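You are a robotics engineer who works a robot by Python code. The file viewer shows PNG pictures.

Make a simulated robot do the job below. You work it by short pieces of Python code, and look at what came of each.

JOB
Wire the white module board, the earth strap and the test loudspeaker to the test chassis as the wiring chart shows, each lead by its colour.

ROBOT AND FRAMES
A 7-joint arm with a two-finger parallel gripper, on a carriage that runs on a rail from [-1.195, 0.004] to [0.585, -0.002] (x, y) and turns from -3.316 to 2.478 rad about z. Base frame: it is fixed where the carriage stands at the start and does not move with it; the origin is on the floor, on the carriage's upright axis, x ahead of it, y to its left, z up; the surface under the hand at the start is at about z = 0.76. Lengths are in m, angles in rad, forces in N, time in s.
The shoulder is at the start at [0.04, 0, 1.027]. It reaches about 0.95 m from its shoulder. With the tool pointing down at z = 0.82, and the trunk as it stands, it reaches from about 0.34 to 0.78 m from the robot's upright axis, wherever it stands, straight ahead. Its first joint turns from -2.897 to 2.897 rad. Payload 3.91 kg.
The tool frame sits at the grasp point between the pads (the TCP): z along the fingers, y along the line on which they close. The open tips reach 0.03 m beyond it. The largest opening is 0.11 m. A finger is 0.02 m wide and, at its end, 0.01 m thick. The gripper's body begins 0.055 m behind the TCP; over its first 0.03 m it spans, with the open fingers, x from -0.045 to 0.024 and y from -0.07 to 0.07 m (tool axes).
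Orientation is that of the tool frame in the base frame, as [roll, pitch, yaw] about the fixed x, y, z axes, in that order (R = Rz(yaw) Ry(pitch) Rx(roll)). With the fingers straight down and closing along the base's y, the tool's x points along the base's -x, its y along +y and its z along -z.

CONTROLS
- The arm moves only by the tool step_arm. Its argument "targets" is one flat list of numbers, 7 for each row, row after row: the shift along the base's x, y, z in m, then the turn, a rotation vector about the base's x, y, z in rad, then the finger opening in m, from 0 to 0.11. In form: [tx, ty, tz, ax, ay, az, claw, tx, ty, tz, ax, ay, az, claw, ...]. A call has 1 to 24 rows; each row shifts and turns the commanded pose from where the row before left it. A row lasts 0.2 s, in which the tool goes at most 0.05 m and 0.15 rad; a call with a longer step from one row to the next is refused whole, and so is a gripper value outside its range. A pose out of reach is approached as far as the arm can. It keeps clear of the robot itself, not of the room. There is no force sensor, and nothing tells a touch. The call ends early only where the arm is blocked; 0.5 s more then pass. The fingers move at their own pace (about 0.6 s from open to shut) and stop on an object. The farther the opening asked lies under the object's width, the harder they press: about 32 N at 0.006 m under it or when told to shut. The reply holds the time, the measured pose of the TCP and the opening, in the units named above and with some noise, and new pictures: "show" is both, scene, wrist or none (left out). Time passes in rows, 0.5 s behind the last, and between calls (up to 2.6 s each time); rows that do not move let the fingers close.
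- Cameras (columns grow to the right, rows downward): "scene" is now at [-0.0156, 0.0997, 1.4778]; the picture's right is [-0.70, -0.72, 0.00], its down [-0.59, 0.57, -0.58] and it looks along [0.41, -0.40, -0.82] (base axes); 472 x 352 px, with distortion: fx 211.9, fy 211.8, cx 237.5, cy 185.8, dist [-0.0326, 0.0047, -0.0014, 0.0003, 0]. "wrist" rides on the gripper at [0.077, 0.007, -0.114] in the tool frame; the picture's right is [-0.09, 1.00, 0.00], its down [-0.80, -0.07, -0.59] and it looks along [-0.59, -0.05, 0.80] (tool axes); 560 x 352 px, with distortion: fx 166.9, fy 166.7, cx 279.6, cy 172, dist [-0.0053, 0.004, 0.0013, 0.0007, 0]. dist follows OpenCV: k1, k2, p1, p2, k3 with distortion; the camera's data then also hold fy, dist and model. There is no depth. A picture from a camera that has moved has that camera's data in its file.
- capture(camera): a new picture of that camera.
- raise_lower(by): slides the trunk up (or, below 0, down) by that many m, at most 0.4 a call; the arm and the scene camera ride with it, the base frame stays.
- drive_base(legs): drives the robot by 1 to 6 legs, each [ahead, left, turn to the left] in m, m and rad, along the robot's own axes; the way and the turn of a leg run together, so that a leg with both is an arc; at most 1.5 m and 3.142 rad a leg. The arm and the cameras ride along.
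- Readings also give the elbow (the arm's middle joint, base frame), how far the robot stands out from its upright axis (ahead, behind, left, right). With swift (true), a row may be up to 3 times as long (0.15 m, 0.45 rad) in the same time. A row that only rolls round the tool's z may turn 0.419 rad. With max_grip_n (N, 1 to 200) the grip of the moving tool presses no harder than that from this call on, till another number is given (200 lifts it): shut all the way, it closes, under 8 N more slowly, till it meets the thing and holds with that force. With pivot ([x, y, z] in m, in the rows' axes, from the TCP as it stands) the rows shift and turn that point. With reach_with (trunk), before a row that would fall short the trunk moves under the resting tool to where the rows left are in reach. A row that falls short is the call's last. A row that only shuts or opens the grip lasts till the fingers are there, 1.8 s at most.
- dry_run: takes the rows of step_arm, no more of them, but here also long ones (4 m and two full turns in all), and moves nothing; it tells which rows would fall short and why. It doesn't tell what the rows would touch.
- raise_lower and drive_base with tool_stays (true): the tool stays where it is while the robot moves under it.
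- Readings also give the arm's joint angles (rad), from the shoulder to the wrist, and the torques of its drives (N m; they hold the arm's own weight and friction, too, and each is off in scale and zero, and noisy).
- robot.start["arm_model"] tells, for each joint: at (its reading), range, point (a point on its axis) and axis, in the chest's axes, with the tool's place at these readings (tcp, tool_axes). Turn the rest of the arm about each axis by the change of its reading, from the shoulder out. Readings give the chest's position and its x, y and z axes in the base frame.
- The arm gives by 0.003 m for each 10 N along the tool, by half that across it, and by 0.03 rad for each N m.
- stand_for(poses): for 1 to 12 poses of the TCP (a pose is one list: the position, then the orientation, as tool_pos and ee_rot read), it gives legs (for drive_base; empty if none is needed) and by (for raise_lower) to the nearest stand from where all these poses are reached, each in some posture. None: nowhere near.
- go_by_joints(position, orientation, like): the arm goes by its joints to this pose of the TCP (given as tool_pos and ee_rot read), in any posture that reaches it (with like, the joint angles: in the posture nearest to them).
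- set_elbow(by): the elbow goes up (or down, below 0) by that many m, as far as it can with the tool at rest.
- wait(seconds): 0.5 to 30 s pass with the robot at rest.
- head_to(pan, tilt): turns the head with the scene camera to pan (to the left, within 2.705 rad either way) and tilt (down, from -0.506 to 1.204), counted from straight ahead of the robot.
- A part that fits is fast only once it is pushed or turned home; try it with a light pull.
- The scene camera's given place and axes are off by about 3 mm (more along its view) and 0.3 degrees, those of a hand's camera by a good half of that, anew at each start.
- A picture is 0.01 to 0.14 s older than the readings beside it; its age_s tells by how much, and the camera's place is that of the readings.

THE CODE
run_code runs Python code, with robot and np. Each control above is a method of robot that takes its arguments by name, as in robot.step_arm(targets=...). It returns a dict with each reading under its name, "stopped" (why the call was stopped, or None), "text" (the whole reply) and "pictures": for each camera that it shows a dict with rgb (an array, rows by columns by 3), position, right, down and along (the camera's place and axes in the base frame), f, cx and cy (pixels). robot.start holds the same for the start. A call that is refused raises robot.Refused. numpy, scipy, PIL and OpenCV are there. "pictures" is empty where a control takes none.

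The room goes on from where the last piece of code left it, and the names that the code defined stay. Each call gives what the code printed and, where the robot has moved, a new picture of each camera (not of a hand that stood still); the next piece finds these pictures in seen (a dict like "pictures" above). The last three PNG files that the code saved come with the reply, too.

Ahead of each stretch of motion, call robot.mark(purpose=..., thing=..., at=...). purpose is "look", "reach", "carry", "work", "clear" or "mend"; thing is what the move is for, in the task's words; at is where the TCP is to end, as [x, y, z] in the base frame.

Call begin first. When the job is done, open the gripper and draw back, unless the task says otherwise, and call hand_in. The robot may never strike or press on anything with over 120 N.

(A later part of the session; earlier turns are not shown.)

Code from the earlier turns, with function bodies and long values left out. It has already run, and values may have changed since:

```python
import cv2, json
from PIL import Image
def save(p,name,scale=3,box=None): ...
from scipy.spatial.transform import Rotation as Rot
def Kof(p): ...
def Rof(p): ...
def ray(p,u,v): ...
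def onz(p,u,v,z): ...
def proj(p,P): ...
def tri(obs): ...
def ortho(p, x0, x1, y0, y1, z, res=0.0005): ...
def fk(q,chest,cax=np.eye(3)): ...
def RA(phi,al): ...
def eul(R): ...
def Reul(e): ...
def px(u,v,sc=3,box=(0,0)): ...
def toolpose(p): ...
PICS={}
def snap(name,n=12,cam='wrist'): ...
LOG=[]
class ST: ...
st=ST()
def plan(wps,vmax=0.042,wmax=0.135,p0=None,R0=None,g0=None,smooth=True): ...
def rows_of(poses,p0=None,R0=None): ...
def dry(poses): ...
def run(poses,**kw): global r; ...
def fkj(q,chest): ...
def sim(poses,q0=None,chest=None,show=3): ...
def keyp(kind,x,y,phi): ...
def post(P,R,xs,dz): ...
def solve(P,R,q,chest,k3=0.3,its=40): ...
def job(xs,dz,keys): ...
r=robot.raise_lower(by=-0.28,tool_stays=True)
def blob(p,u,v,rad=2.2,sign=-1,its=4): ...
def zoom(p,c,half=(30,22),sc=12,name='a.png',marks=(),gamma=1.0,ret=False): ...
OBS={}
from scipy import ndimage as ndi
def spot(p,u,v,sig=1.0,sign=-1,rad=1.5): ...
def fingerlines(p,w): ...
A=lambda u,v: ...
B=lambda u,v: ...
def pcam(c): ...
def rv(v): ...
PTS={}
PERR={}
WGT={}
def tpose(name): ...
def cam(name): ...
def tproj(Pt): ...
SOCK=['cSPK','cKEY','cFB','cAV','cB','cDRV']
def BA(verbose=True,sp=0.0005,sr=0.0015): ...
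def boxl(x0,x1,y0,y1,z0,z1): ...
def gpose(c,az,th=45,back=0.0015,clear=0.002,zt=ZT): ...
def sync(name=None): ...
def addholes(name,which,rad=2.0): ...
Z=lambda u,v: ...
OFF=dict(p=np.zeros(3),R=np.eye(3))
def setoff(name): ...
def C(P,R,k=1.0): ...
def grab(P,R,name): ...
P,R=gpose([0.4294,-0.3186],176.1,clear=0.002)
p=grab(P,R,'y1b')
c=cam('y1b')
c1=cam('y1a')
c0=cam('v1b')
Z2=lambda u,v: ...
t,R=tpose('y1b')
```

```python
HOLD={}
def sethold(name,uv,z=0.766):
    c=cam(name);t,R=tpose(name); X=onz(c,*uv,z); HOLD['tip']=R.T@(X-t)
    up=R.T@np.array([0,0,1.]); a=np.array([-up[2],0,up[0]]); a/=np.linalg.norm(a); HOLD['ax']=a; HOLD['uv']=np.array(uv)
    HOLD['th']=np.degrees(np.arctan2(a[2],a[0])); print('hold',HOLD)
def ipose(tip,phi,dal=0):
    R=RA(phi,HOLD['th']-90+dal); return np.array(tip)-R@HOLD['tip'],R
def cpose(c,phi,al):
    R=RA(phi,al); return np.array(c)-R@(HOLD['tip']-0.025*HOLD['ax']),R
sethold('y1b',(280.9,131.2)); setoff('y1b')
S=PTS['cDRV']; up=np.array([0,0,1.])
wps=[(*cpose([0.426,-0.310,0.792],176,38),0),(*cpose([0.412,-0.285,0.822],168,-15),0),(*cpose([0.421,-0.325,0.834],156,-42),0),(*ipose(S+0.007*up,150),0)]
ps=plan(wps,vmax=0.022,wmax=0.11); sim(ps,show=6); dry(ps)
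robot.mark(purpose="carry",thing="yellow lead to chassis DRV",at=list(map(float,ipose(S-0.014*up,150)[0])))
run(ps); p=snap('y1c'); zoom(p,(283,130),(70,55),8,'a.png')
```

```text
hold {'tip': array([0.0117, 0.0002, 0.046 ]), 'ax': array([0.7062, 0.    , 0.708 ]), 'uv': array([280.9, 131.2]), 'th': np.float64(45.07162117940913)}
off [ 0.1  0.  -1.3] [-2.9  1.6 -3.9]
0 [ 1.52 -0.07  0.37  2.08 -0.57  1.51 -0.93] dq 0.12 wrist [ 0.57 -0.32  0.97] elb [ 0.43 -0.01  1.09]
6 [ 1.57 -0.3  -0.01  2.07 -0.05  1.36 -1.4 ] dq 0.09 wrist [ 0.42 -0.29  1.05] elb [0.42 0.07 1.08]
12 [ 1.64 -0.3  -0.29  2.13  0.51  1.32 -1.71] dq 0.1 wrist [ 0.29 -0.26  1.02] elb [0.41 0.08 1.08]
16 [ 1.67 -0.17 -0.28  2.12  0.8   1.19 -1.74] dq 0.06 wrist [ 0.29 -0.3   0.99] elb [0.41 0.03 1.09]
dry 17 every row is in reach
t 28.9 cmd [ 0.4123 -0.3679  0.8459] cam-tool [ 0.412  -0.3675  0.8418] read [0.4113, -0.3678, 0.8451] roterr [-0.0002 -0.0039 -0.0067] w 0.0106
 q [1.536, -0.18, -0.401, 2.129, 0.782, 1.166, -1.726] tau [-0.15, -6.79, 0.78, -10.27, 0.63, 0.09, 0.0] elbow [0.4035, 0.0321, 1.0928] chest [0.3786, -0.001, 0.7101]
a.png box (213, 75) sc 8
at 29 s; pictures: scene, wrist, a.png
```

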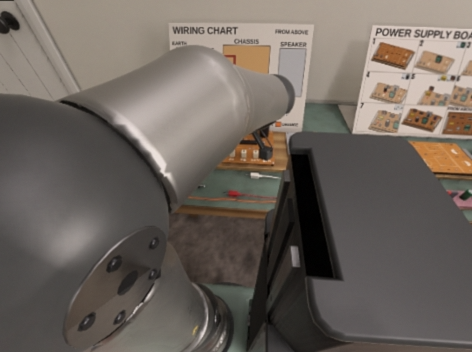

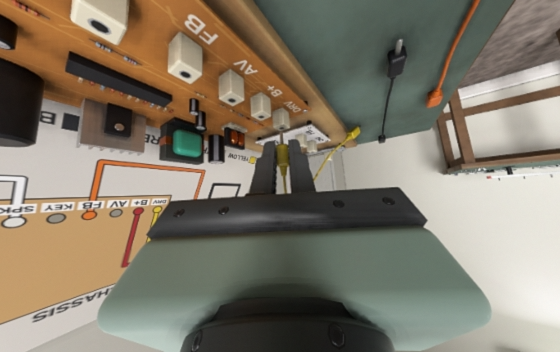

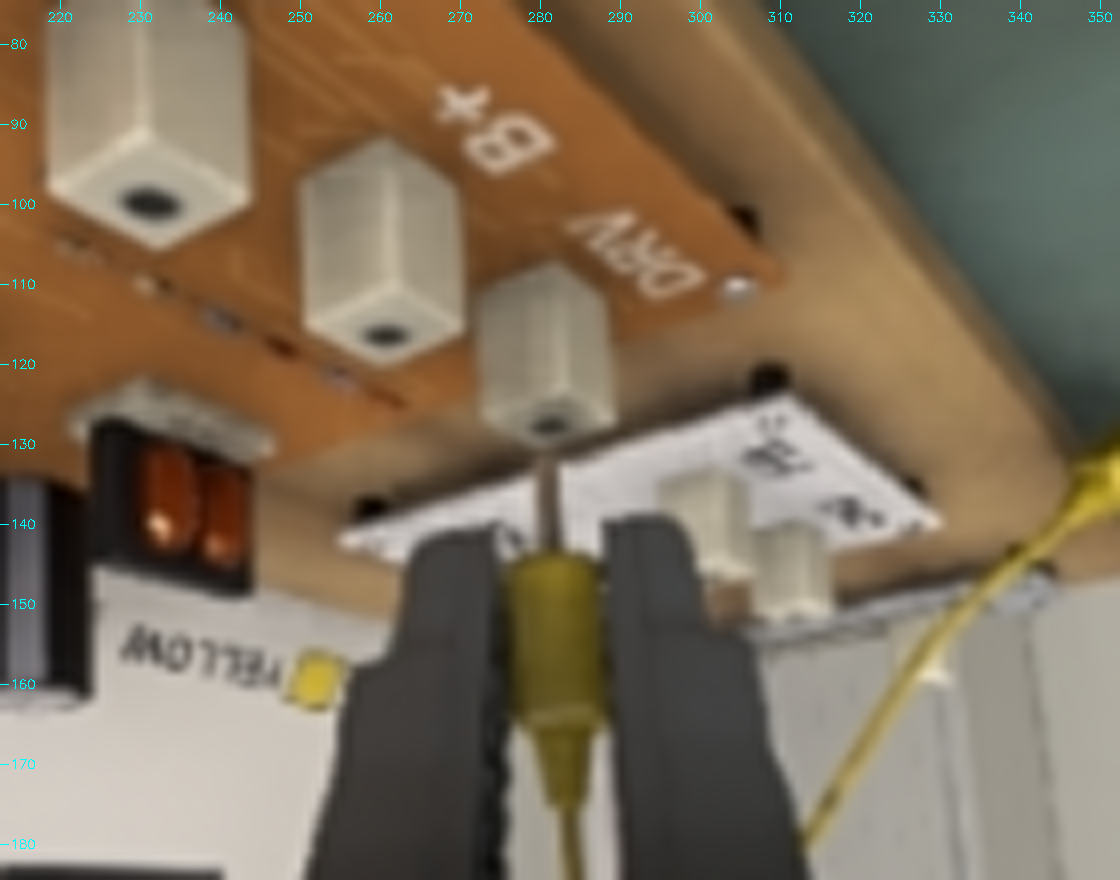

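```python
def hole(p,u,v,ru,rv_,its=5):
    # dark centroid within an ellipse lying on the bright socket top
    g=np.asarray(p['rgb'],float).mean(2); sc=8; h=int(max(ru,rv_)+4)
    x0,y0=int(round(u))-h,int(round(v))-h
    sub=ndi.zoom(cv2.copyMakeBorder(g,30,30,30,30,cv2.BORDER_REPLICATE)[y0+30:y0+2*h+31,x0+30:x0+2*h+31],sc,order=3,grid_mode=True,mode='nearest')
    Y,X=np.mgrid[:sub.shape[0],:sub.shape[1]]; X=(X+.5)/sc-.5+x0; Y=(Y+.5)/sc-.5+y0
    for i in range(its):
        m=((X-u)/ru)**2+((Y-v)/rv_)**2<1; hi,lo=np.percentile(sub[m],85),sub[m].min()
        w=np.clip((lo+0.55*(hi-lo))-sub,0,0.4*(hi-lo))*m; u,v=(w*X).sum()/w.sum(),(w*Y).sum()/w.sum()
    return float(u),float(v)
def addh(name,which,guess={},show=None):
    c=cam(name); tiles=[]
    for n in which:
        uv=np.array(guess.get(n,proj(c,PTS[n])[0])); a=np.linspace(0,2*np.pi,24); ring=proj(c,PTS[n]+0.0042*np.stack([np.cos(a),np.sin(a),0*a],1))
        ru,rv_=np.ptp(ring,axis=0)/2
        m=hole(PICS[name],*uv,max(ru,2),max(rv_,1.6)); OBS[name,n]=m; WGT[name,n]=max(0.25,ru/16); print(n,np.round(m,2),'d',np.round(np.array(m)-proj(c,PTS[n])[0],2))
        tiles.append(zoom(PICS[name],m,(12,12),10,marks=[m],ret=True))
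    if show: Image.fromarray(np.hstack(tiles)).save(show)
Z3=lambda u,v:px(u,v,8,(213,75))
addh('y1c',['cKEY','cFB','cAV','cB','cDRV'],dict(cKEY=(100,27),cFB=(184,73),cAV=Z3(150,203),cB=Z3(385,335),cDRV=Z3(548,425)),'a.png'); BA(sp=0.001,sr=0.003)
zoom(PICS['y1c'],(385,90),(70,60),8,'b.png',gamma=0.7); zoom(PICS['y1c'],(283,145),(24,28),18,'c.png',gamma=0.8)
```

```text
cKEY [96.34 30.15] d [5.36 6.27]
cFB [185.    74.23] d [3.38 0.08]
cAV [231.4  100.06] d [ 1.69 -0.6 ]
cB [260.83 116.55] d [ 1.   -0.74]
cDRV [281.39 127.83] d [ 0.91 -0.87]
dt [ 1.3777 -2.097   0.852 ] [0.6175 0.4767 0.8113] dr [ 1.4289 -1.3581  1.2553] [2.4989 2.0839 2.4499] gap 1.279465597142345
rms 0.41554717681622705 fing [[-0.5, -0.7], [0.1, -0.7], [0.0, -0.5], [0.3, -0.2], [-0.1, -0.5], [0.7, 0.3], [0.1, -0.8], [-0.7, -0.2]]
cAV [ 0.3701 -0.3795  0.7982] [0.7 0.6 0.8]
cB [ 0.4021 -0.3797  0.7982] [0.6 0.6 0.8]
cDRV [ 0.4341 -0.3799  0.7982] [0.6 0.6 0.8]
cFB [ 0.3382 -0.3794  0.7982] [0.7 0.7 0.8]
cKEY [ 0.3062 -0.3793  0.7982] [0.8 0.7 0.8]
cSPK [ 0.2742 -0.3791  0.7982] [1.  0.8 0.8]
chart [ 0.   0.3 -0.1  0.7  0.1  0.6]
v1 [ 0.3  0.4 -0.4  0.5 -0.9 -0.9]
v1b [ 0.4  0.3 -0.1 -0.  -0.2 -0.3]
w1 [ 0.1 -0.2  0.  -0.6 -0.2 -0.4]
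y1a [-0.5 -0.3 -0.2  0.  -0.2  0.5]
y1b [ 0.3 -0.3  0.  -0.   0.7  1.3]
y1c [-0.6 -0.2  0.8 -0.2 -2.4 -1.7]
big y1c cKEY [ 1.3243 -3.8922]
b.png box (315, 30) sc 8
c.png box (259, 117) sc 18
at 29 s; pictures: a.png, b.png, c.png
```

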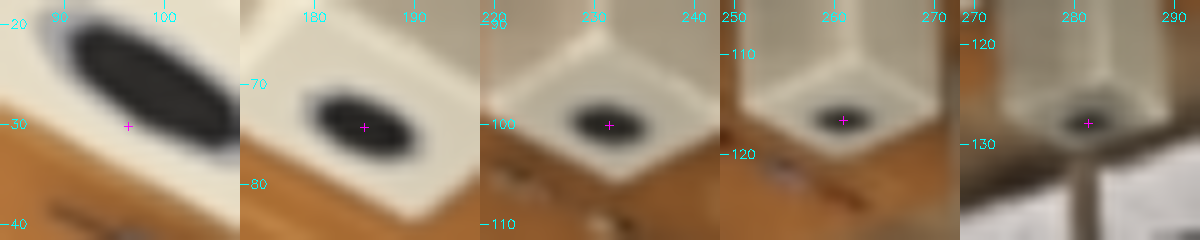

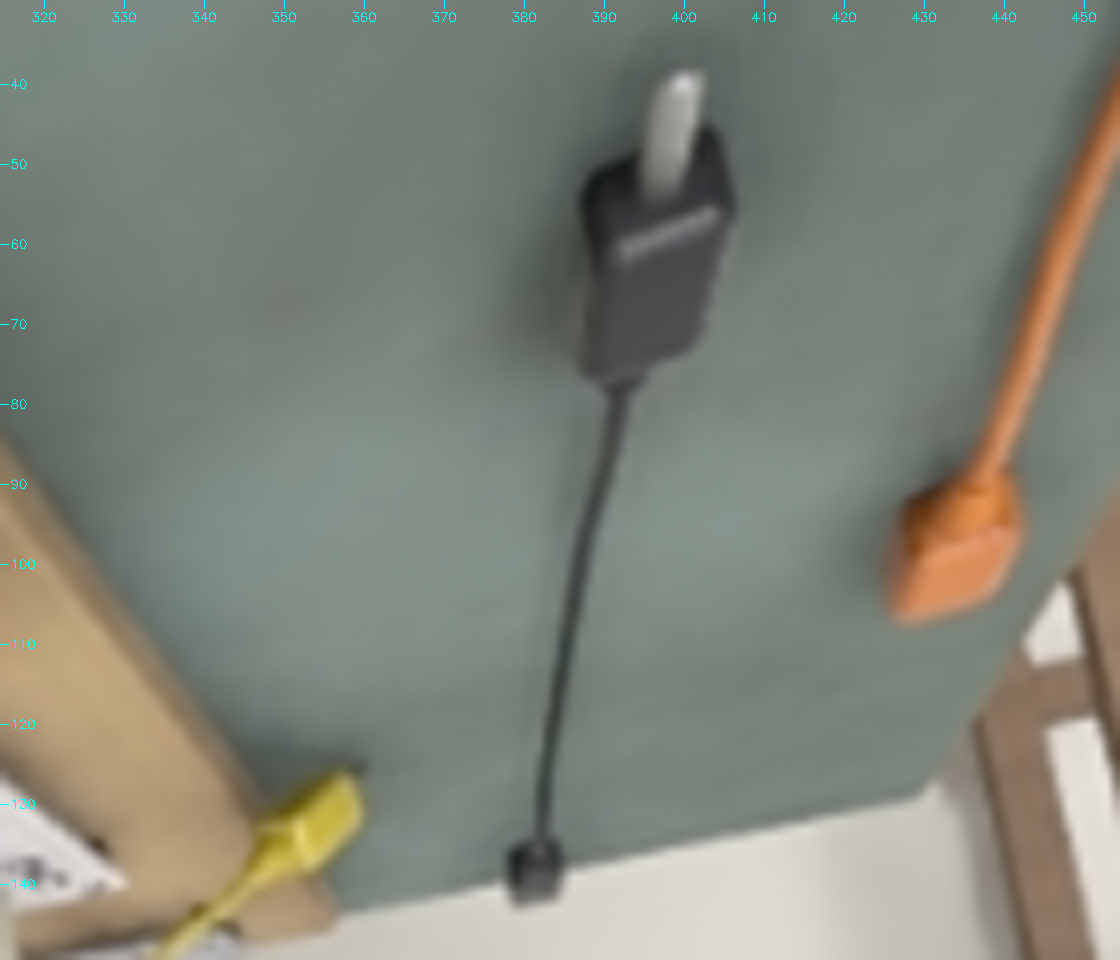

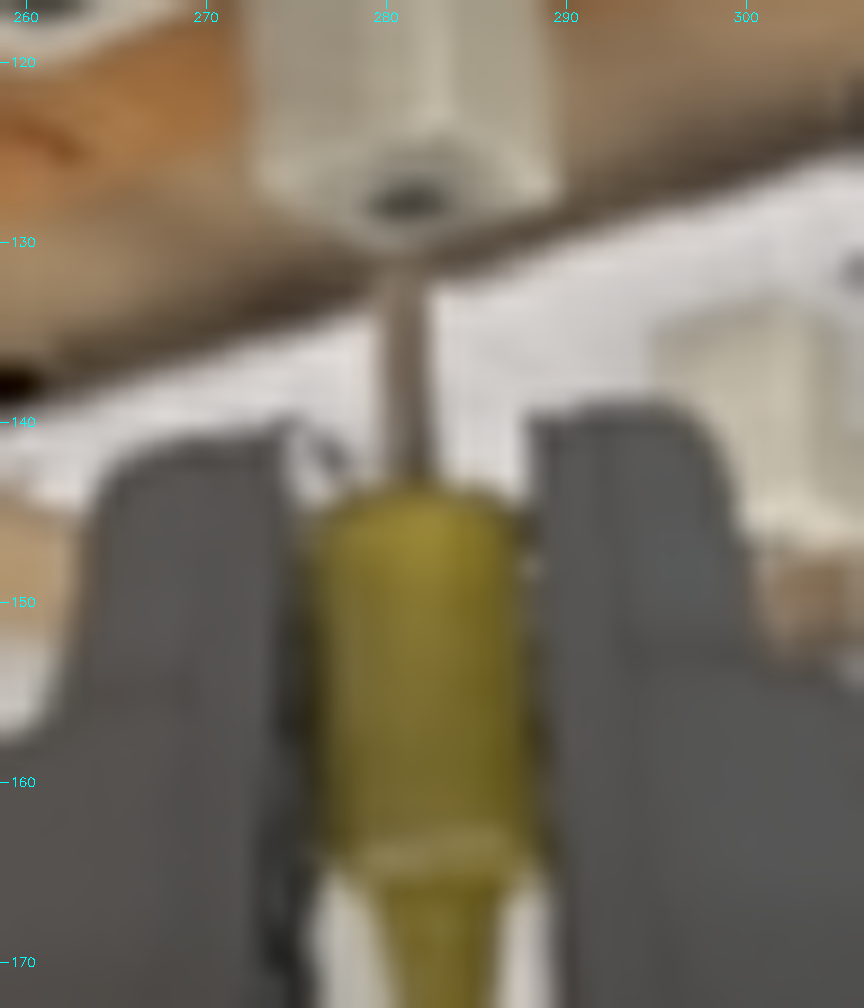

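```python
OBS['y1c','cKEY']=(99.2,26.6); WGT['y1c','cKEY']=0.8
OBS['y1c','k_ye']=Z3(315,681)
OBS['v1b','t_blk']=(319,122.2);OBS['y1a','t_blk']=Z(1018,743);OBS['y1b','t_blk']=px(418,178,18,(303,140));OBS['y1c','t_blk']=px(684,75,8,(315,30))
for a in ['v1b','y1a','y1b','y1c']: WGT[a,'t_blk']=0.5
for a,uv in dict(v1b=px(663,548,4,(100,0)),y1b=Z2(360,794),y1c=Z3(738,289)).items():
    OBS[a,'screw']=spot(PICS[a],*uv,sig=1.3,sign=1); WGT[a,'screw']=0.5
BA(sp=0.001,sr=0.003)
def offs(name,sock):
    t,R=tpose(name); tip=t+R@HOLD['tip']; d=tip-PTS[sock]; h=-R[:,0].copy();h[2]=0;h/=np.linalg.norm(h)
    print('tip-socket mm',np.round(d*1e3,2),'along view',round(d@h*1e3,2),'lateral',round(d@R[:,1]*1e3,2),'axis',R@HOLD['ax']); return d
sethold('y1b',(280.9,131.2),PTS['t_blk'][2]); offs('y1c','cDRV'); setoff('y1c')
```

```text
dt [ 1.2634 -2.1421  0.6262] [0.5957 0.4627 0.803 ] dr [ 1.1297 -0.6228  1.2748] [2.1684 1.9168 2.1744] gap 1.3385797683182092
rms 0.07257649218358556 fing [[-0.5, -0.8], [0.1, -0.8], [0.0, -0.6], [0.3, -0.3], [-0.0, -0.6], [0.7, 0.2], [0.1, -0.9], [-0.7, -0.3]]
cAV [ 0.3702 -0.3796  0.7982] [0.6 0.6 0.8]
cB [ 0.4022 -0.3797  0.7982] [0.6 0.6 0.8]
cDRV [ 0.4342 -0.3799  0.7982] [0.6 0.6 0.8]
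cFB [ 0.3382 -0.3794  0.7982] [0.7 0.6 0.8]
cKEY [ 0.3062 -0.3793  0.7982] [0.8 0.7 0.8]
cSPK [ 0.2742 -0.3791  0.7982] [0.9 0.7 0.8]
screw [ 0.4489 -0.3588  0.7803] [0.7 0.7 1.1]
t_blk [ 0.4298 -0.2761  0.7655] [0.7 0.7 1. ]
chart [ 0.1  0.2 -0.1  0.5  0.   0.7]
v1 [ 0.4  0.4 -0.5  0.5 -1.1 -0.9]
v1b [ 0.4  0.2 -0.3  0.  -0.3 -0.3]
w1 [ 0.1 -0.3  0.1 -0.7 -0.4 -0.5]
y1a [-0.5 -0.3 -0.2 -0.1 -0.4  0.2]
y1b [ 0.4 -0.3  0.  -0.1  0.5  1.1]
y1c [-0.9  0.1  1.1  0.3 -0.5 -1.2]
hold {'tip': array([0.0112, 0.0001, 0.046 ]), 'ax': array([0.7061, 0.    , 0.7081]), 'uv': array([280.9, 131.2]), 'th': np.float64(45.077639743247914)}
tip-socket mm [-1.76  0.44  4.2 ] along view -1.74 lateral -0.51 axis [ 0.0042 -0.     -1.    ]
off [-1.3  0.8 -3.1] [ 0.  -4.1 -7.8]
at 29 s; pictures: none, as the robot has not moved
```

```python
def shift(ds,g=None,**kw):
    ps=[];p=st.p.copy()
    for d in ds:
        p=p+np.array(d,float); ps.append((p.copy(),st.R.copy(),st.g if g is None else g))
    return run(ps,**kw)
shift([[0.0017,-0.0004,-0.001],[0,0,-0.0025]])
p=snap('y1d'); addh('y1d',['cFB','cAV','cB']); 
zoom(p,(283,140),(24,28),18,'a.png',gamma=0.8)
```

```text
t 29.8 cmd [ 0.414  -0.3683  0.8424] cam-tool [ 0.4141 -0.3677  0.8409] read [0.414, -0.3687, 0.841] roterr [ 0.0009 -0.0039 -0.0071] w 0.0106
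 q [1.532, -0.178, -0.4, 2.135, 0.785, 1.157, -1.73] tau [-0.75, -6.31, 0.98, -10.27, 0.63, 0.17, 0.04] elbow [0.4035, 0.0321, 1.0928] chest [0.3786, -0.001, 0.7101]
cFB [181.87  75.36] d [2.34 1.61]
cAV [230.1  101.55] d [1.59 1.07]
cB [260.41 118.1 ] d [1.28 0.9 ]
a.png box (259, 112) sc 18
at 30 s; pictures: scene, wrist, a.png
```

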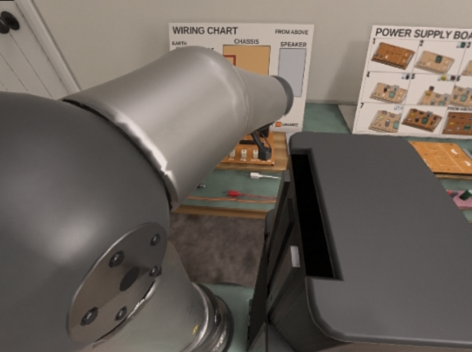

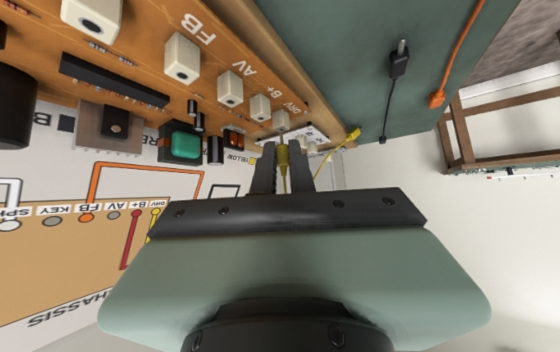

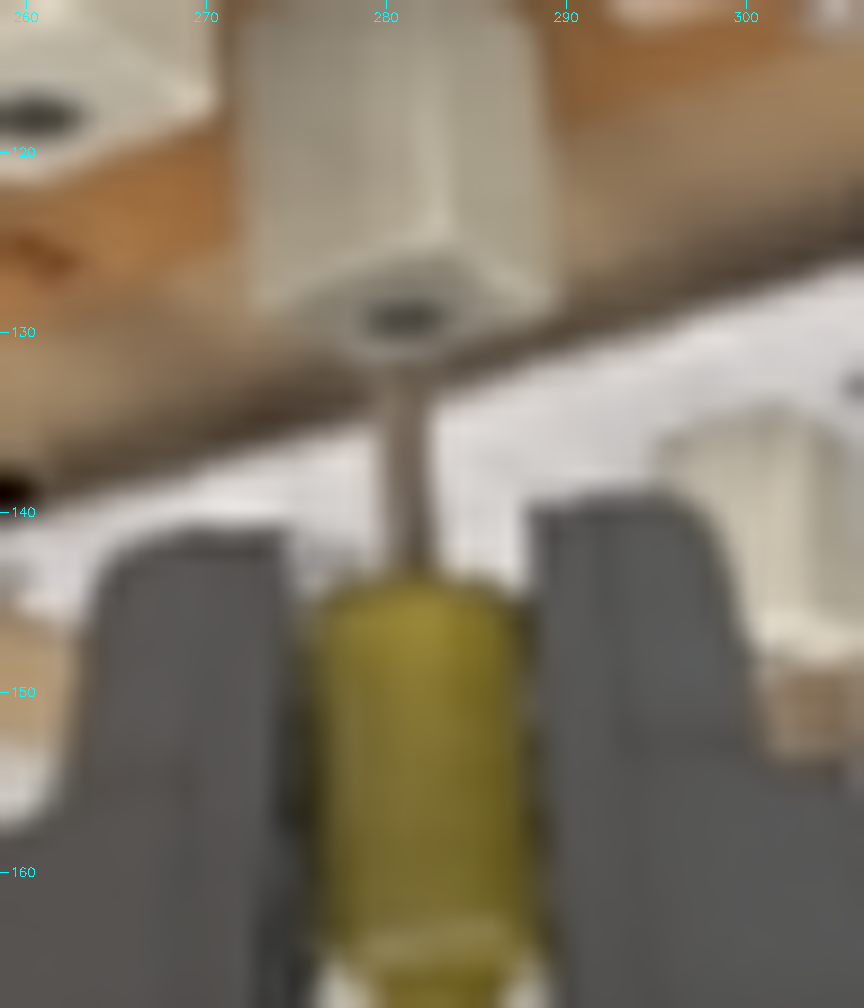

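```python
addh('y1d',['cDRV'],dict(cDRV=(281,129.2)))
OBS['y1d','screw']=spot(PICS['y1d'],*proj(cam('y1d'),PTS['screw'])[0],sig=1.3,sign=1,rad=2.5); WGT['y1d','screw']=0.5
BA(sp=0.001,sr=0.003,verbose=False); print(PERR['y1d']*1e3, PERR['y1c']*1e3)
sethold('y1b',(280.9,131.2),PTS['t_blk'][2]); offs('y1c','cDRV'); offs('y1d','cDRV'); setoff('y1d')
for q_ in LOG[-4:]:
    t_,R_,_=fk(q_['joint angles'],np.array(q_['chest position']),q_['chest axes']); print(t_,toolpose(q_['pictures']['wrist'])[0],q_['tool_pos'])
for n in ['y1a','y1b','y1c','y1d']: print(n,tpose(n)[0])
```

```text
cDRV [281.1 129.3] d [1.01 0.63]
[-0.5783 -0.4913 -0.3492 -0.2097  0.0445 -0.2466] [-0.4929  0.1374  1.2924  0.3314 -0.6086 -1.2038]
hold {'tip': array([0.0113, 0.0001, 0.0457]), 'ax': array([0.7061, 0.    , 0.7082]), 'uv': array([280.9, 131.2]), 'th': np.float64(45.08522618117465)}
tip-socket mm [-1.78  0.45  4.22] along view -1.76 lateral -0.51 axis [ 0.0044 -0.0001 -1.    ]
tip-socket mm [ 0.31 -0.57  1.72] along view 0.55 lateral -0.33 axis [ 0.0041  0.0006 -1.    ]
off [-0.5  0.1 -1.9] [ 0.7 -3.9 -7.3]
[ 0.447  -0.3205  0.8111] [ 0.4485 -0.3198  0.8129] [0.4474, -0.318, 0.8129]
[ 0.4434 -0.3193  0.7884] [ 0.4445 -0.3194  0.79  ] [0.4436, -0.3194, 0.7895]
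[ 0.411  -0.3678  0.843 ] [ 0.412  -0.3675  0.8418] [0.4113, -0.3678, 0.8451]
[ 0.4128 -0.3684  0.8402] [ 0.4141 -0.3677  0.8409] [0.414, -0.3687, 0.841]
y1a [ 0.448  -0.32    0.8128]
y1b [ 0.4449 -0.3197  0.7901]
y1c [ 0.4114 -0.3671  0.843 ]
y1d [ 0.4135 -0.3682  0.8405]
at 30 s; pictures: none, as the robot has not moved
```

```python
robot.mark(purpose="work",thing="press yellow plug into chassis DRV",at=list(map(float,ipose(PTS['cDRV']-0.0145*up,150)[0])))
def jac_force(q_,tau0):
    t_,R_,J,_=fkj(np.array(q_['joint angles']),np.array(q_['chest position'])); d=np.array(q_['joint torques'])-np.array(tau0)
    return -np.linalg.lstsq(J[:3].T,d,rcond=None)[0]
tau0=r['joint torques']
shift([[-0.0003,0.0004,-0.001],[0,0,-0.003],[0,0,-0.003]])
p=snap('y1e'); addh('y1e',['cFB','cAV','cB']); BA(sp=0.001,sr=0.003,verbose=False); offs('y1e','cDRV'); print('F',jac_force(r,tau0))
zoom(p,(283,140),(24,28),18,'a.png',gamma=0.8)
```

```text
t 30.7 cmd [ 0.4137 -0.3679  0.8354] cam-tool [ 0.4127 -0.3671  0.8344] read [0.4131, -0.367, 0.8348] roterr [-0.0022 -0.0083 -0.007 ] w 0.0106
 q [1.531, -0.173, -0.407, 2.152, 0.798, 1.147, -1.752] tau [-0.51, -5.92, 0.5, -8.72, 0.25, 0.11, 0.02] elbow [0.4027, 0.0318, 1.0865] chest [0.3786, -0.0009, 0.7102]
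cFB [181.46  88.38] d [-0.43  0.66]
cAV [229.9  111.44] d [-0.2   0.53]
cB [260.25 126.03] d [-0.04  0.56]
tip-socket mm [-0.12  0.38 -4.75] along view -0.3 lateral 0.26 axis [ 0.0084 -0.0023 -1.    ]
F [ 0.8905 -2.4771  2.3146]
a.png box (259, 112) sc 18
at 31 s; pictures: scene, wrist, a.png
```

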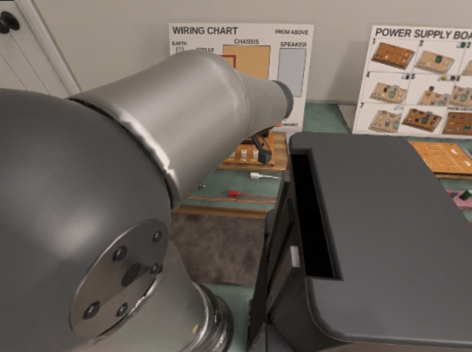

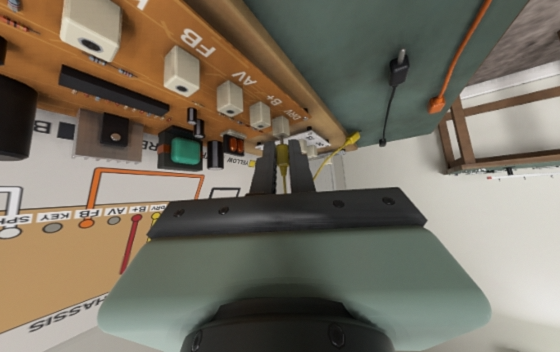

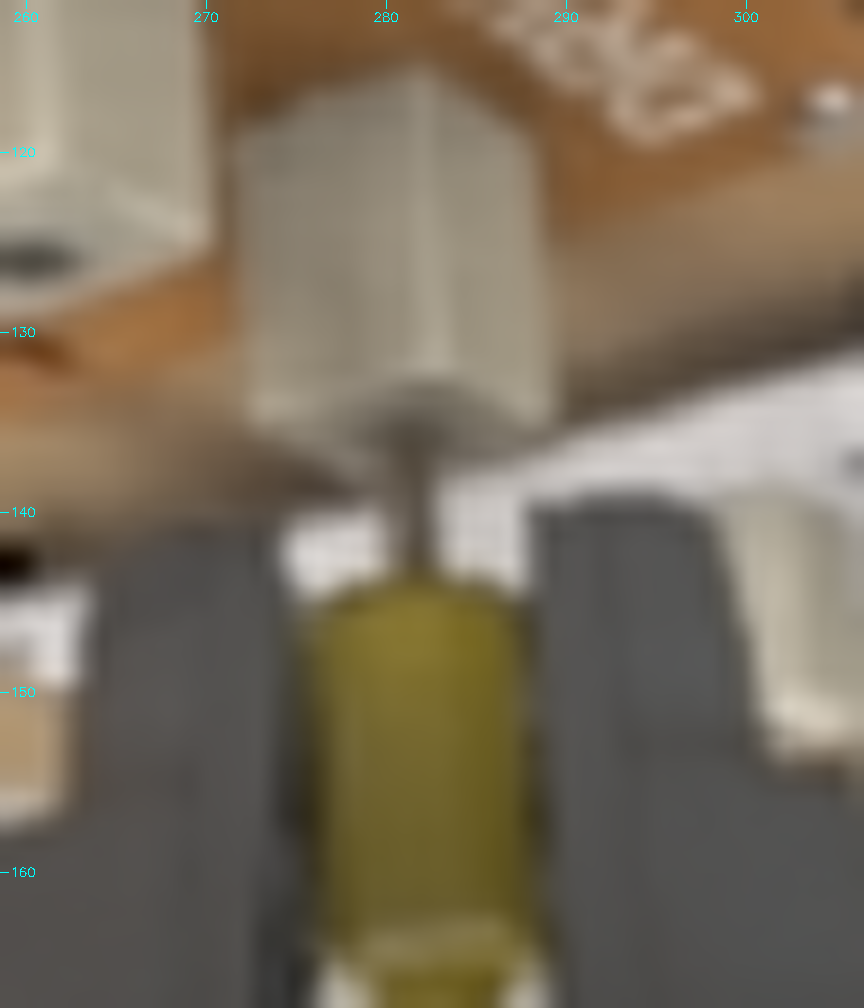

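```python
shift([[0,0,-0.004],[0,0,-0.004],[0,0,-0.003],[0,0,-0.002]])
p=snap('y1f'); addh('y1f',['cFB','cAV','cB']); BA(sp=0.001,sr=0.003,verbose=False); offs('y1f','cDRV'); print('F',jac_force(r,tau0)); setoff('y1f')
zoom(p,(283,145),(24,28),18,'a.png',gamma=0.8); zoom(p,(340,150),(50,40),10,'b.png',gamma=0.8)
```

```text
t 31.7 cmd [ 0.4137 -0.3679  0.8224] cam-tool [ 0.4135 -0.3674  0.8248] read [0.4137, -0.3675, 0.8251] roterr [-0.0031 -0.0069 -0.0068] w 0.0106
 q [1.527, -0.164, -0.414, 2.171, 0.81, 1.131, -1.78] tau [-0.58, -2.51, 0.01, -4.78, -0.55, -0.47, 0.0] elbow [0.4009, 0.0256, 1.0928] chest [0.3786, -0.0007, 0.7102]
cFB [181.12 105.  ] d [0.8  1.43]
cAV [230.18 124.45] d [0.3  0.86]
cB [261.18 136.79] d [0.56 0.75]
tip-socket mm [  0.22  -0.22 -14.56] along view 0.31 lateral -0.09 axis [ 0.0073 -0.0033 -1.    ]
F [ 1.2428 -2.8811 12.1118]
off [-0.5  0.3  2. ] [-3.1 -7.1 -7.1]
a.png box (259, 117) sc 18
b.png box (290, 110) sc 10
at 32 s; pictures: scene, wrist, a.png, b.png
```

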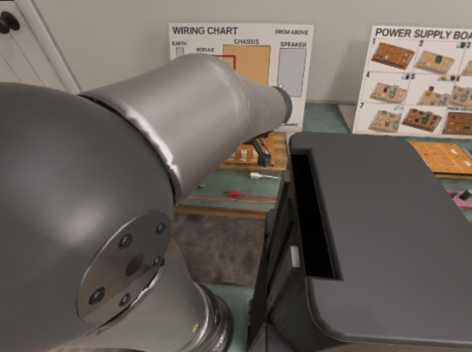

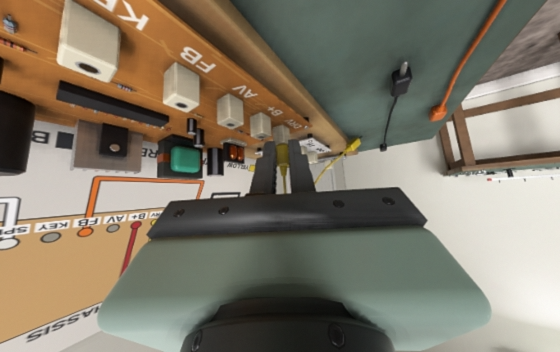

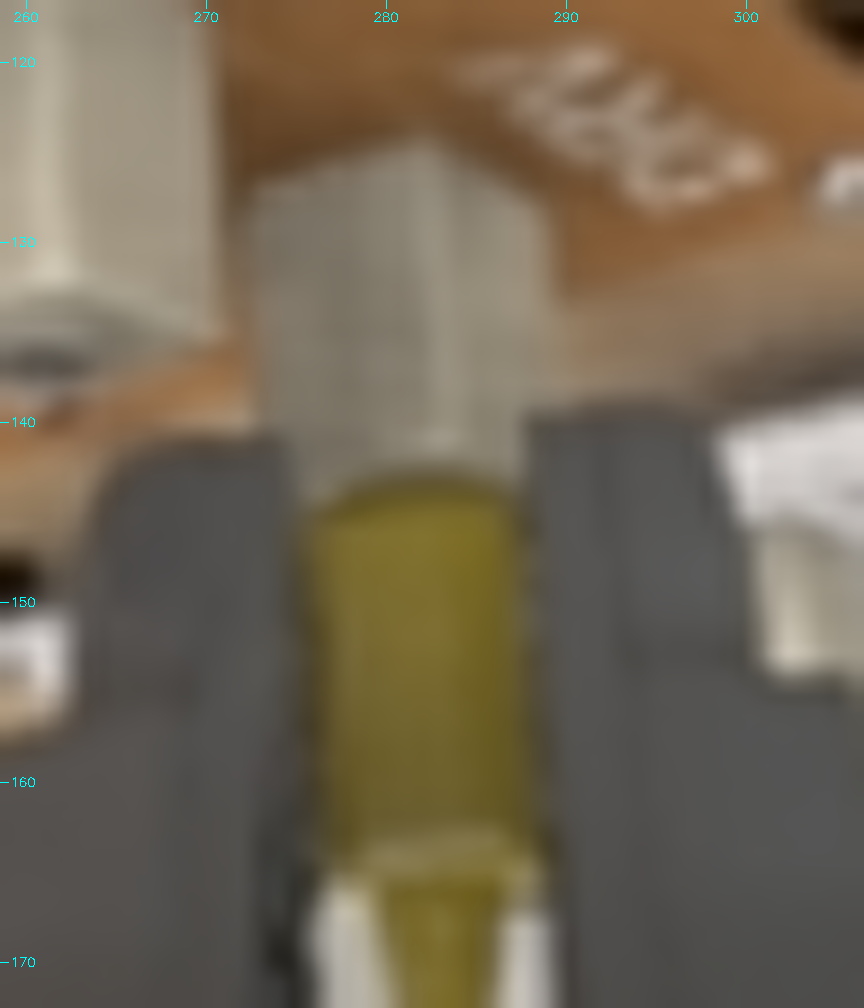

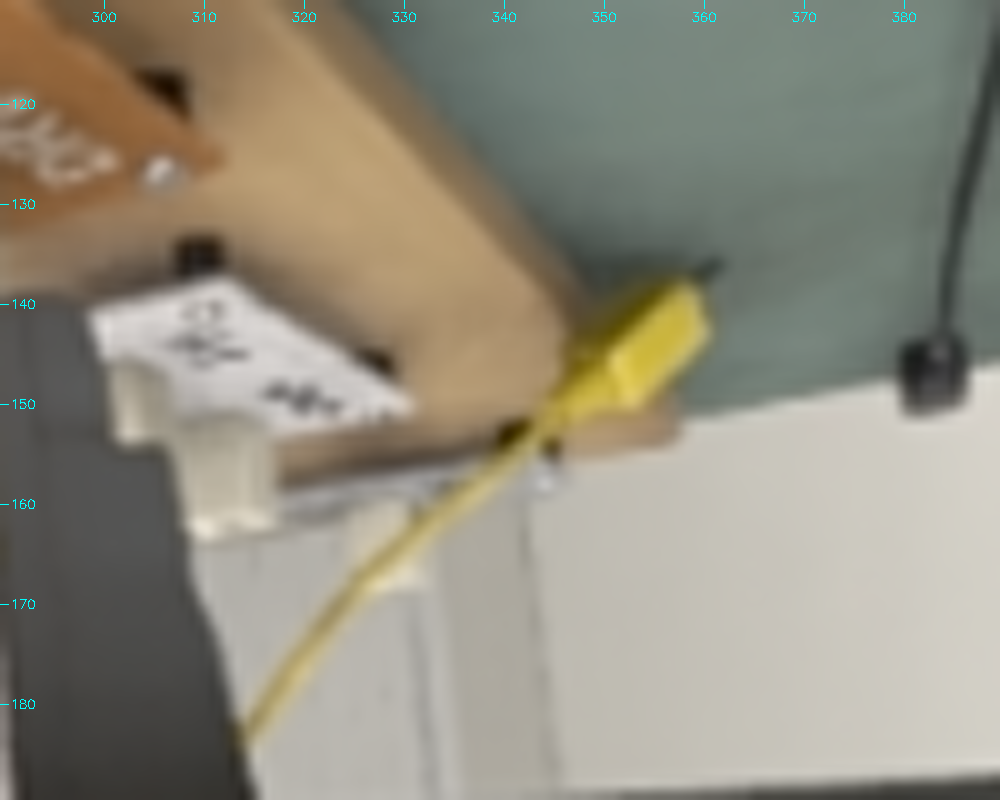

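```python
robot.mark(purpose="work",thing="light pull on yellow plug in chassis DRV",at=list(map(float,st.p+[0,0,0.003])))
shift([[0,0,0.0025],[0,0,0.0022]])
p=snap('y1g'); addh('y1g',['cFB','cAV','cB']); BA(sp=0.001,sr=0.003,verbose=False); offs('y1g','cDRV'); print('F',jac_force(r,tau0)); setoff('y1g')
zoom(p,(283,145),(24,28),18,'a.png',gamma=0.8)
```

```text
t 32.3 cmd [ 0.4137 -0.3679  0.8271] cam-tool [ 0.4136 -0.3663  0.8245] read [0.4139, -0.3677, 0.8252] roterr [ 0.0004 -0.0031 -0.006 ] w 0.0106
 q [1.525, -0.164, -0.412, 2.169, 0.801, 1.131, -1.772] tau [-1.02, -6.78, 1.11, -10.35, 0.49, 0.11, 0.06] elbow [0.4024, 0.026, 1.0892] chest [0.3786, -0.001, 0.7099]
cFB [181.12 104.3 ] d [ 1.75 -0.52]
cAV [230.15 124.05] d [ 1.35 -0.55]
cB [261.03 136.57] d [ 1.44 -0.37]
tip-socket mm [ -0.03   0.21 -14.4 ] along view -0.13 lateral 0.14 axis [ 0.0033  0.     -1.    ]
F [-0.3634 -0.6159 -0.8022]
off [-0.5  0.7 -2.5] [ 0.2 -3.1 -6.3]
a.png box (259, 117) sc 18
at 32 s; pictures: scene, wrist, a.png
```

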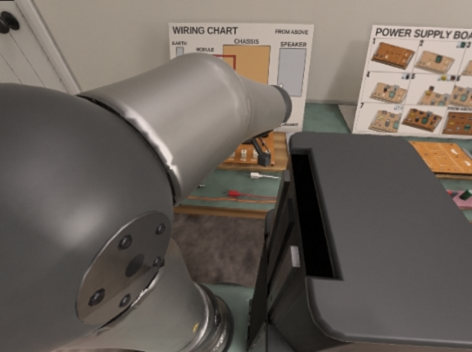

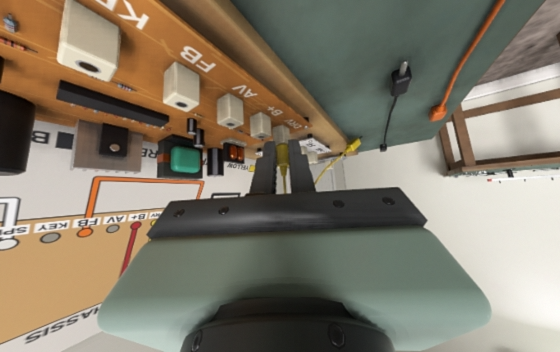

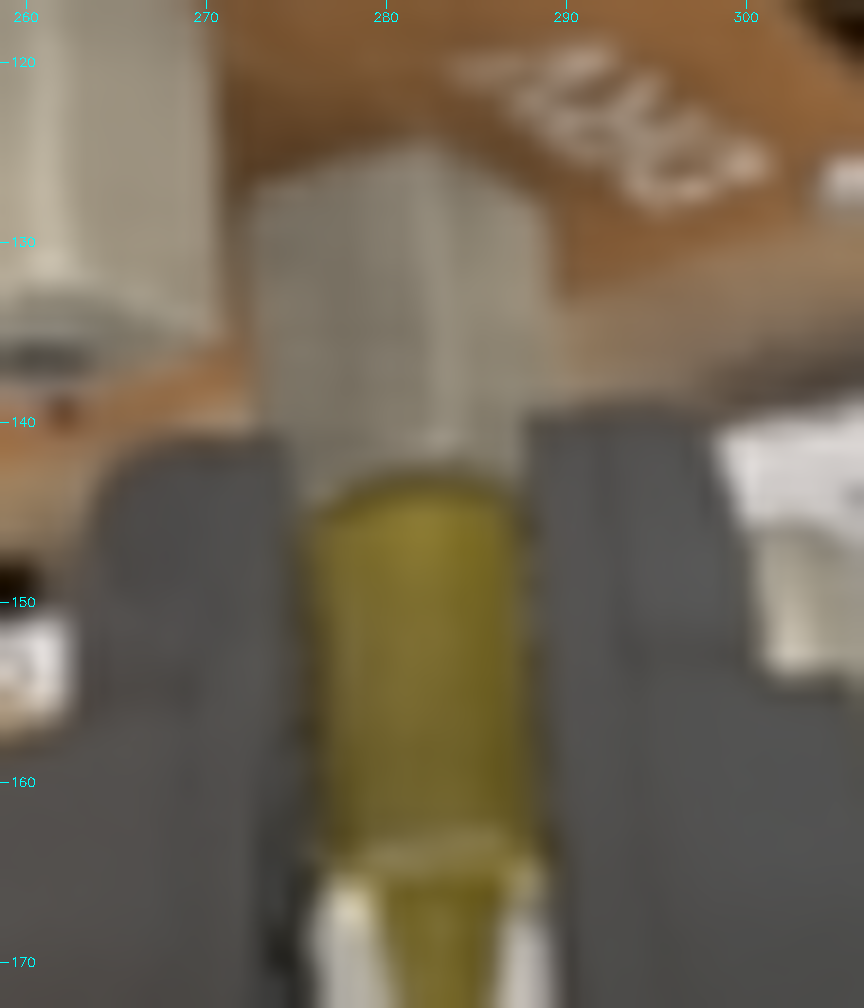

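```python
shift([[0,0,0.0011]])
p=snap('y1h'); addh('y1h',['cFB','cAV','cB']); BA(sp=0.001,sr=0.003,verbose=False); offs('y1h','cDRV'); print('F',jac_force(r,tau0)); setoff('y1h')
# the free plug
for nm in ['y1c','y1h']:
    c=cam(nm); print(nm,c['position'])
c=cam('y1f')
print('tip on table',onz(c,361.5,135.8,0.7615),onz(c,361.5,135.8,0.766))
print('front',onz(c,357.5,139.5,0.766),'back',onz(c,350.5,146.5,0.775),onz(c,350.5,146.5,0.766))
print('black far',onz(c,383,147,0.766))
zoom(p,(340,150),(50,40),10,'b.png',gamma=0.8)
```

```text
t 32.6 cmd [ 0.4137 -0.3679  0.8282] cam-tool [ 0.413  -0.3672  0.8258] read [0.414, -0.3677, 0.8254] roterr [ 0.0039 -0.0004 -0.0067] w 0.0106
 q [1.525, -0.166, -0.41, 2.168, 0.798, 1.129, -1.766] tau [-1.09, -7.77, 1.23, -11.65, 0.84, 0.35, 0.04] elbow [0.4024, 0.026, 1.0892] chest [0.3786, -0.001, 0.71]
cFB [181.   103.69] d [-0.64  1.52]
cAV [230.08 123.75] d [-0.39  1.13]
cB [261.01 136.49] d [0.08 1.08]
tip-socket mm [ -0.03   0.18 -14.3 ] along view -0.11 lateral 0.09 axis [ 0.0007  0.0038 -1.    ]
F [-0.6015 -0.2418 -3.8796]
off [-0.5  0.6 -3.3] [ 3.9 -0.5 -7.1]
y1c [ 0.2973 -0.2943  0.8682]
y1h [ 0.2991 -0.2948  0.8504]
tip on table [ 0.5871 -0.3243  0.7615] [ 0.5722 -0.3228  0.766 ]
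front [ 0.5873 -0.3308  0.766 ] back [ 0.5878 -0.3427  0.775 ] [ 0.6231 -0.3485  0.766 ]
black far [ 0.6781 -0.2991  0.766 ]
b.png box (290, 110) sc 10
at 33 s; pictures: scene, wrist, b.png
```

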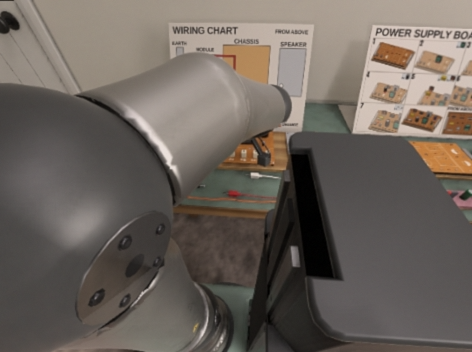

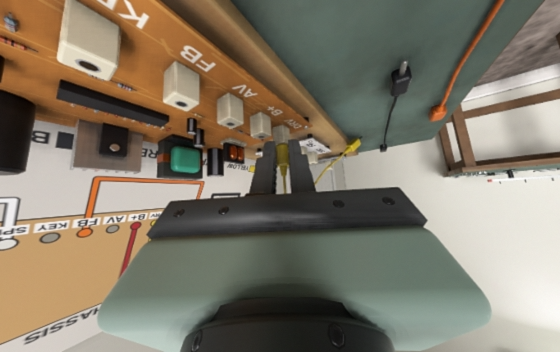

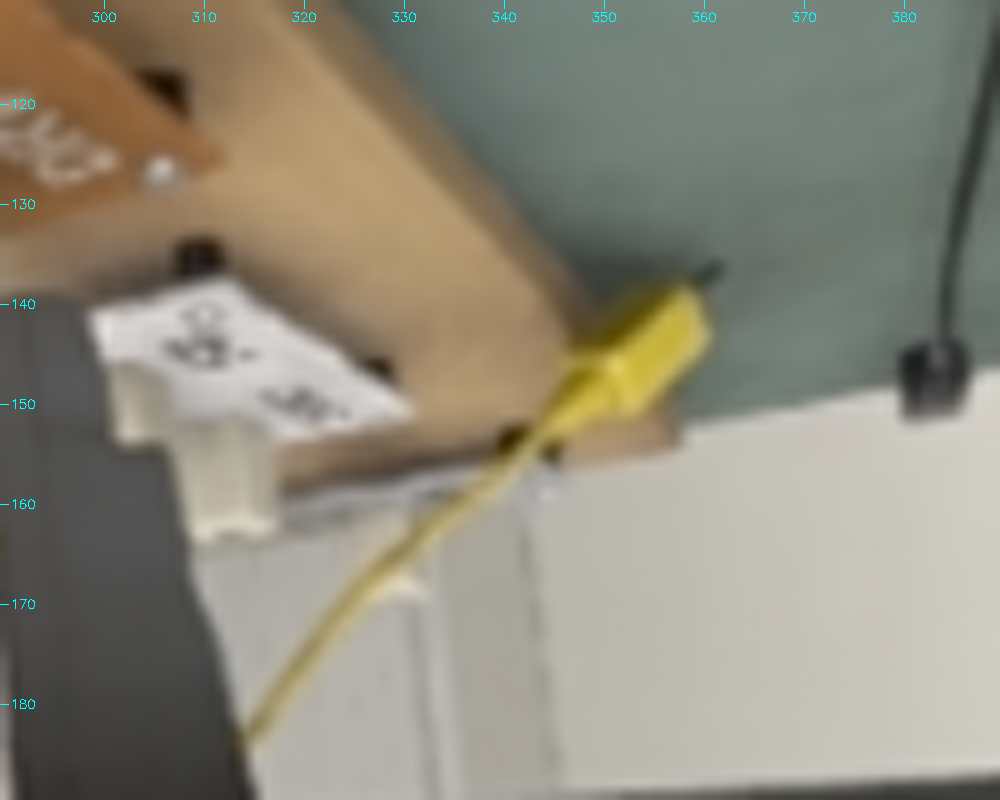

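```python
def release(w=0.026,d=0.045,lift=0.012,dz=-0.0015):
    p0=st.p+[0,0,dz]
    return [(p0,st.R.copy(),w),(p0,st.R.copy(),w)],(p0-d*st.R[:,2]+[0,0,lift],st.R.copy(),w,0.025)
rel,wa=release()
ps=rel+plan([wa,([0.44,-0.335,0.925],RA(95,-12),0.026),([0.50,-0.335,0.915],RA(28,28),0.026)],p0=rel[-1][0],g0=0.026)
sim(ps,show=6); dry(ps)
robot.mark(purpose="clear",thing="yellow plug in chassis DRV",at=list(map(float,wa[0])))
```

```text
0 [ 1.54 -0.17 -0.4   2.16  0.8   1.14 -1.77] dq 0.01 wrist [ 0.29 -0.3   0.97] elb [0.4  0.03 1.09]
6 [ 1.72 -0.31 -0.18  2.03  0.53  1.2  -1.19] dq 0.2 wrist [ 0.31 -0.26  1.07] elb [0.42 0.08 1.08]
12 [ 1.85 -0.28  0.26  1.83  0.1   1.39 -0.09] dq 0.16 wrist [ 0.44 -0.3   1.13] elb [0.45 0.06 1.09]
18 [ 1.81 -0.11  0.26  1.7   0.24  1.67  0.64] dq 0.11 wrist [ 0.43 -0.36  1.12] elb [0.43 0.   1.09]
22 [ 1.8  -0.05  0.21  1.72  0.44  1.72  1.07] dq 0.1 wrist [ 0.42 -0.38  1.1 ] elb [ 0.42 -0.02  1.09]
dry 23 every row is in reach
at 33 s; pictures: scene, wrist
```

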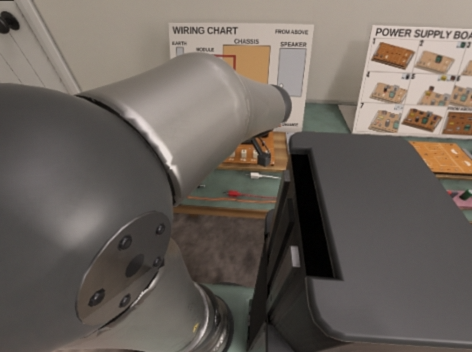

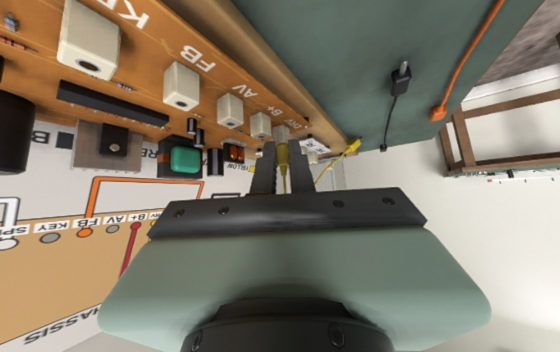

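```python
run(ps[:6]); p=snap('y1i')
robot.mark(purpose="reach",thing="yellow lead, module-end plug",at=[0.55,-0.335,0.795])
run(ps[6:]); p=snap('y2a')
zoom(PICS['y1i'],(300,110),(100,80),6,'a.png'); zoom(p,(300,100),(130,95),5,'b.png')
```

```text
t 34.4 cmd [ 0.3904 -0.3462  0.8885] cam-tool [ 0.3899 -0.3462  0.8866] read [0.3898, -0.347, 0.8864] roterr [-0.0018 -0.0013 -0.0025] w 0.0259
 q [1.625, -0.283, -0.309, 2.049, 0.597, 1.206, -1.372] tau [-0.49, -4.85, 1.16, -11.16, 0.52, -0.06, 0.06] elbow [0.4104, 0.0706, 1.0836] chest [0.3797, -0.0001, 0.7094]
t 38.2 cmd [ 0.5   -0.335  0.915] cam-tool [ 0.5015 -0.3346  0.9145] read [0.4997, -0.3359, 0.9143] roterr [ 0.01   -0.0007 -0.0032] w 0.0259
 q [1.841, -0.051, 0.251, 1.714, 0.44, 1.726, 1.075] tau [-0.44, -8.49, -0.21, -10.58, 0.51, 0.43, 0.01] elbow [0.4222, -0.0211, 1.0883] chest [0.3797, -0.0002, 0.7091]
a.png box (200, 30) sc 6
b.png box (170, 5) sc 5
at 38 s; pictures: scene, wrist, a.png, b.png
```

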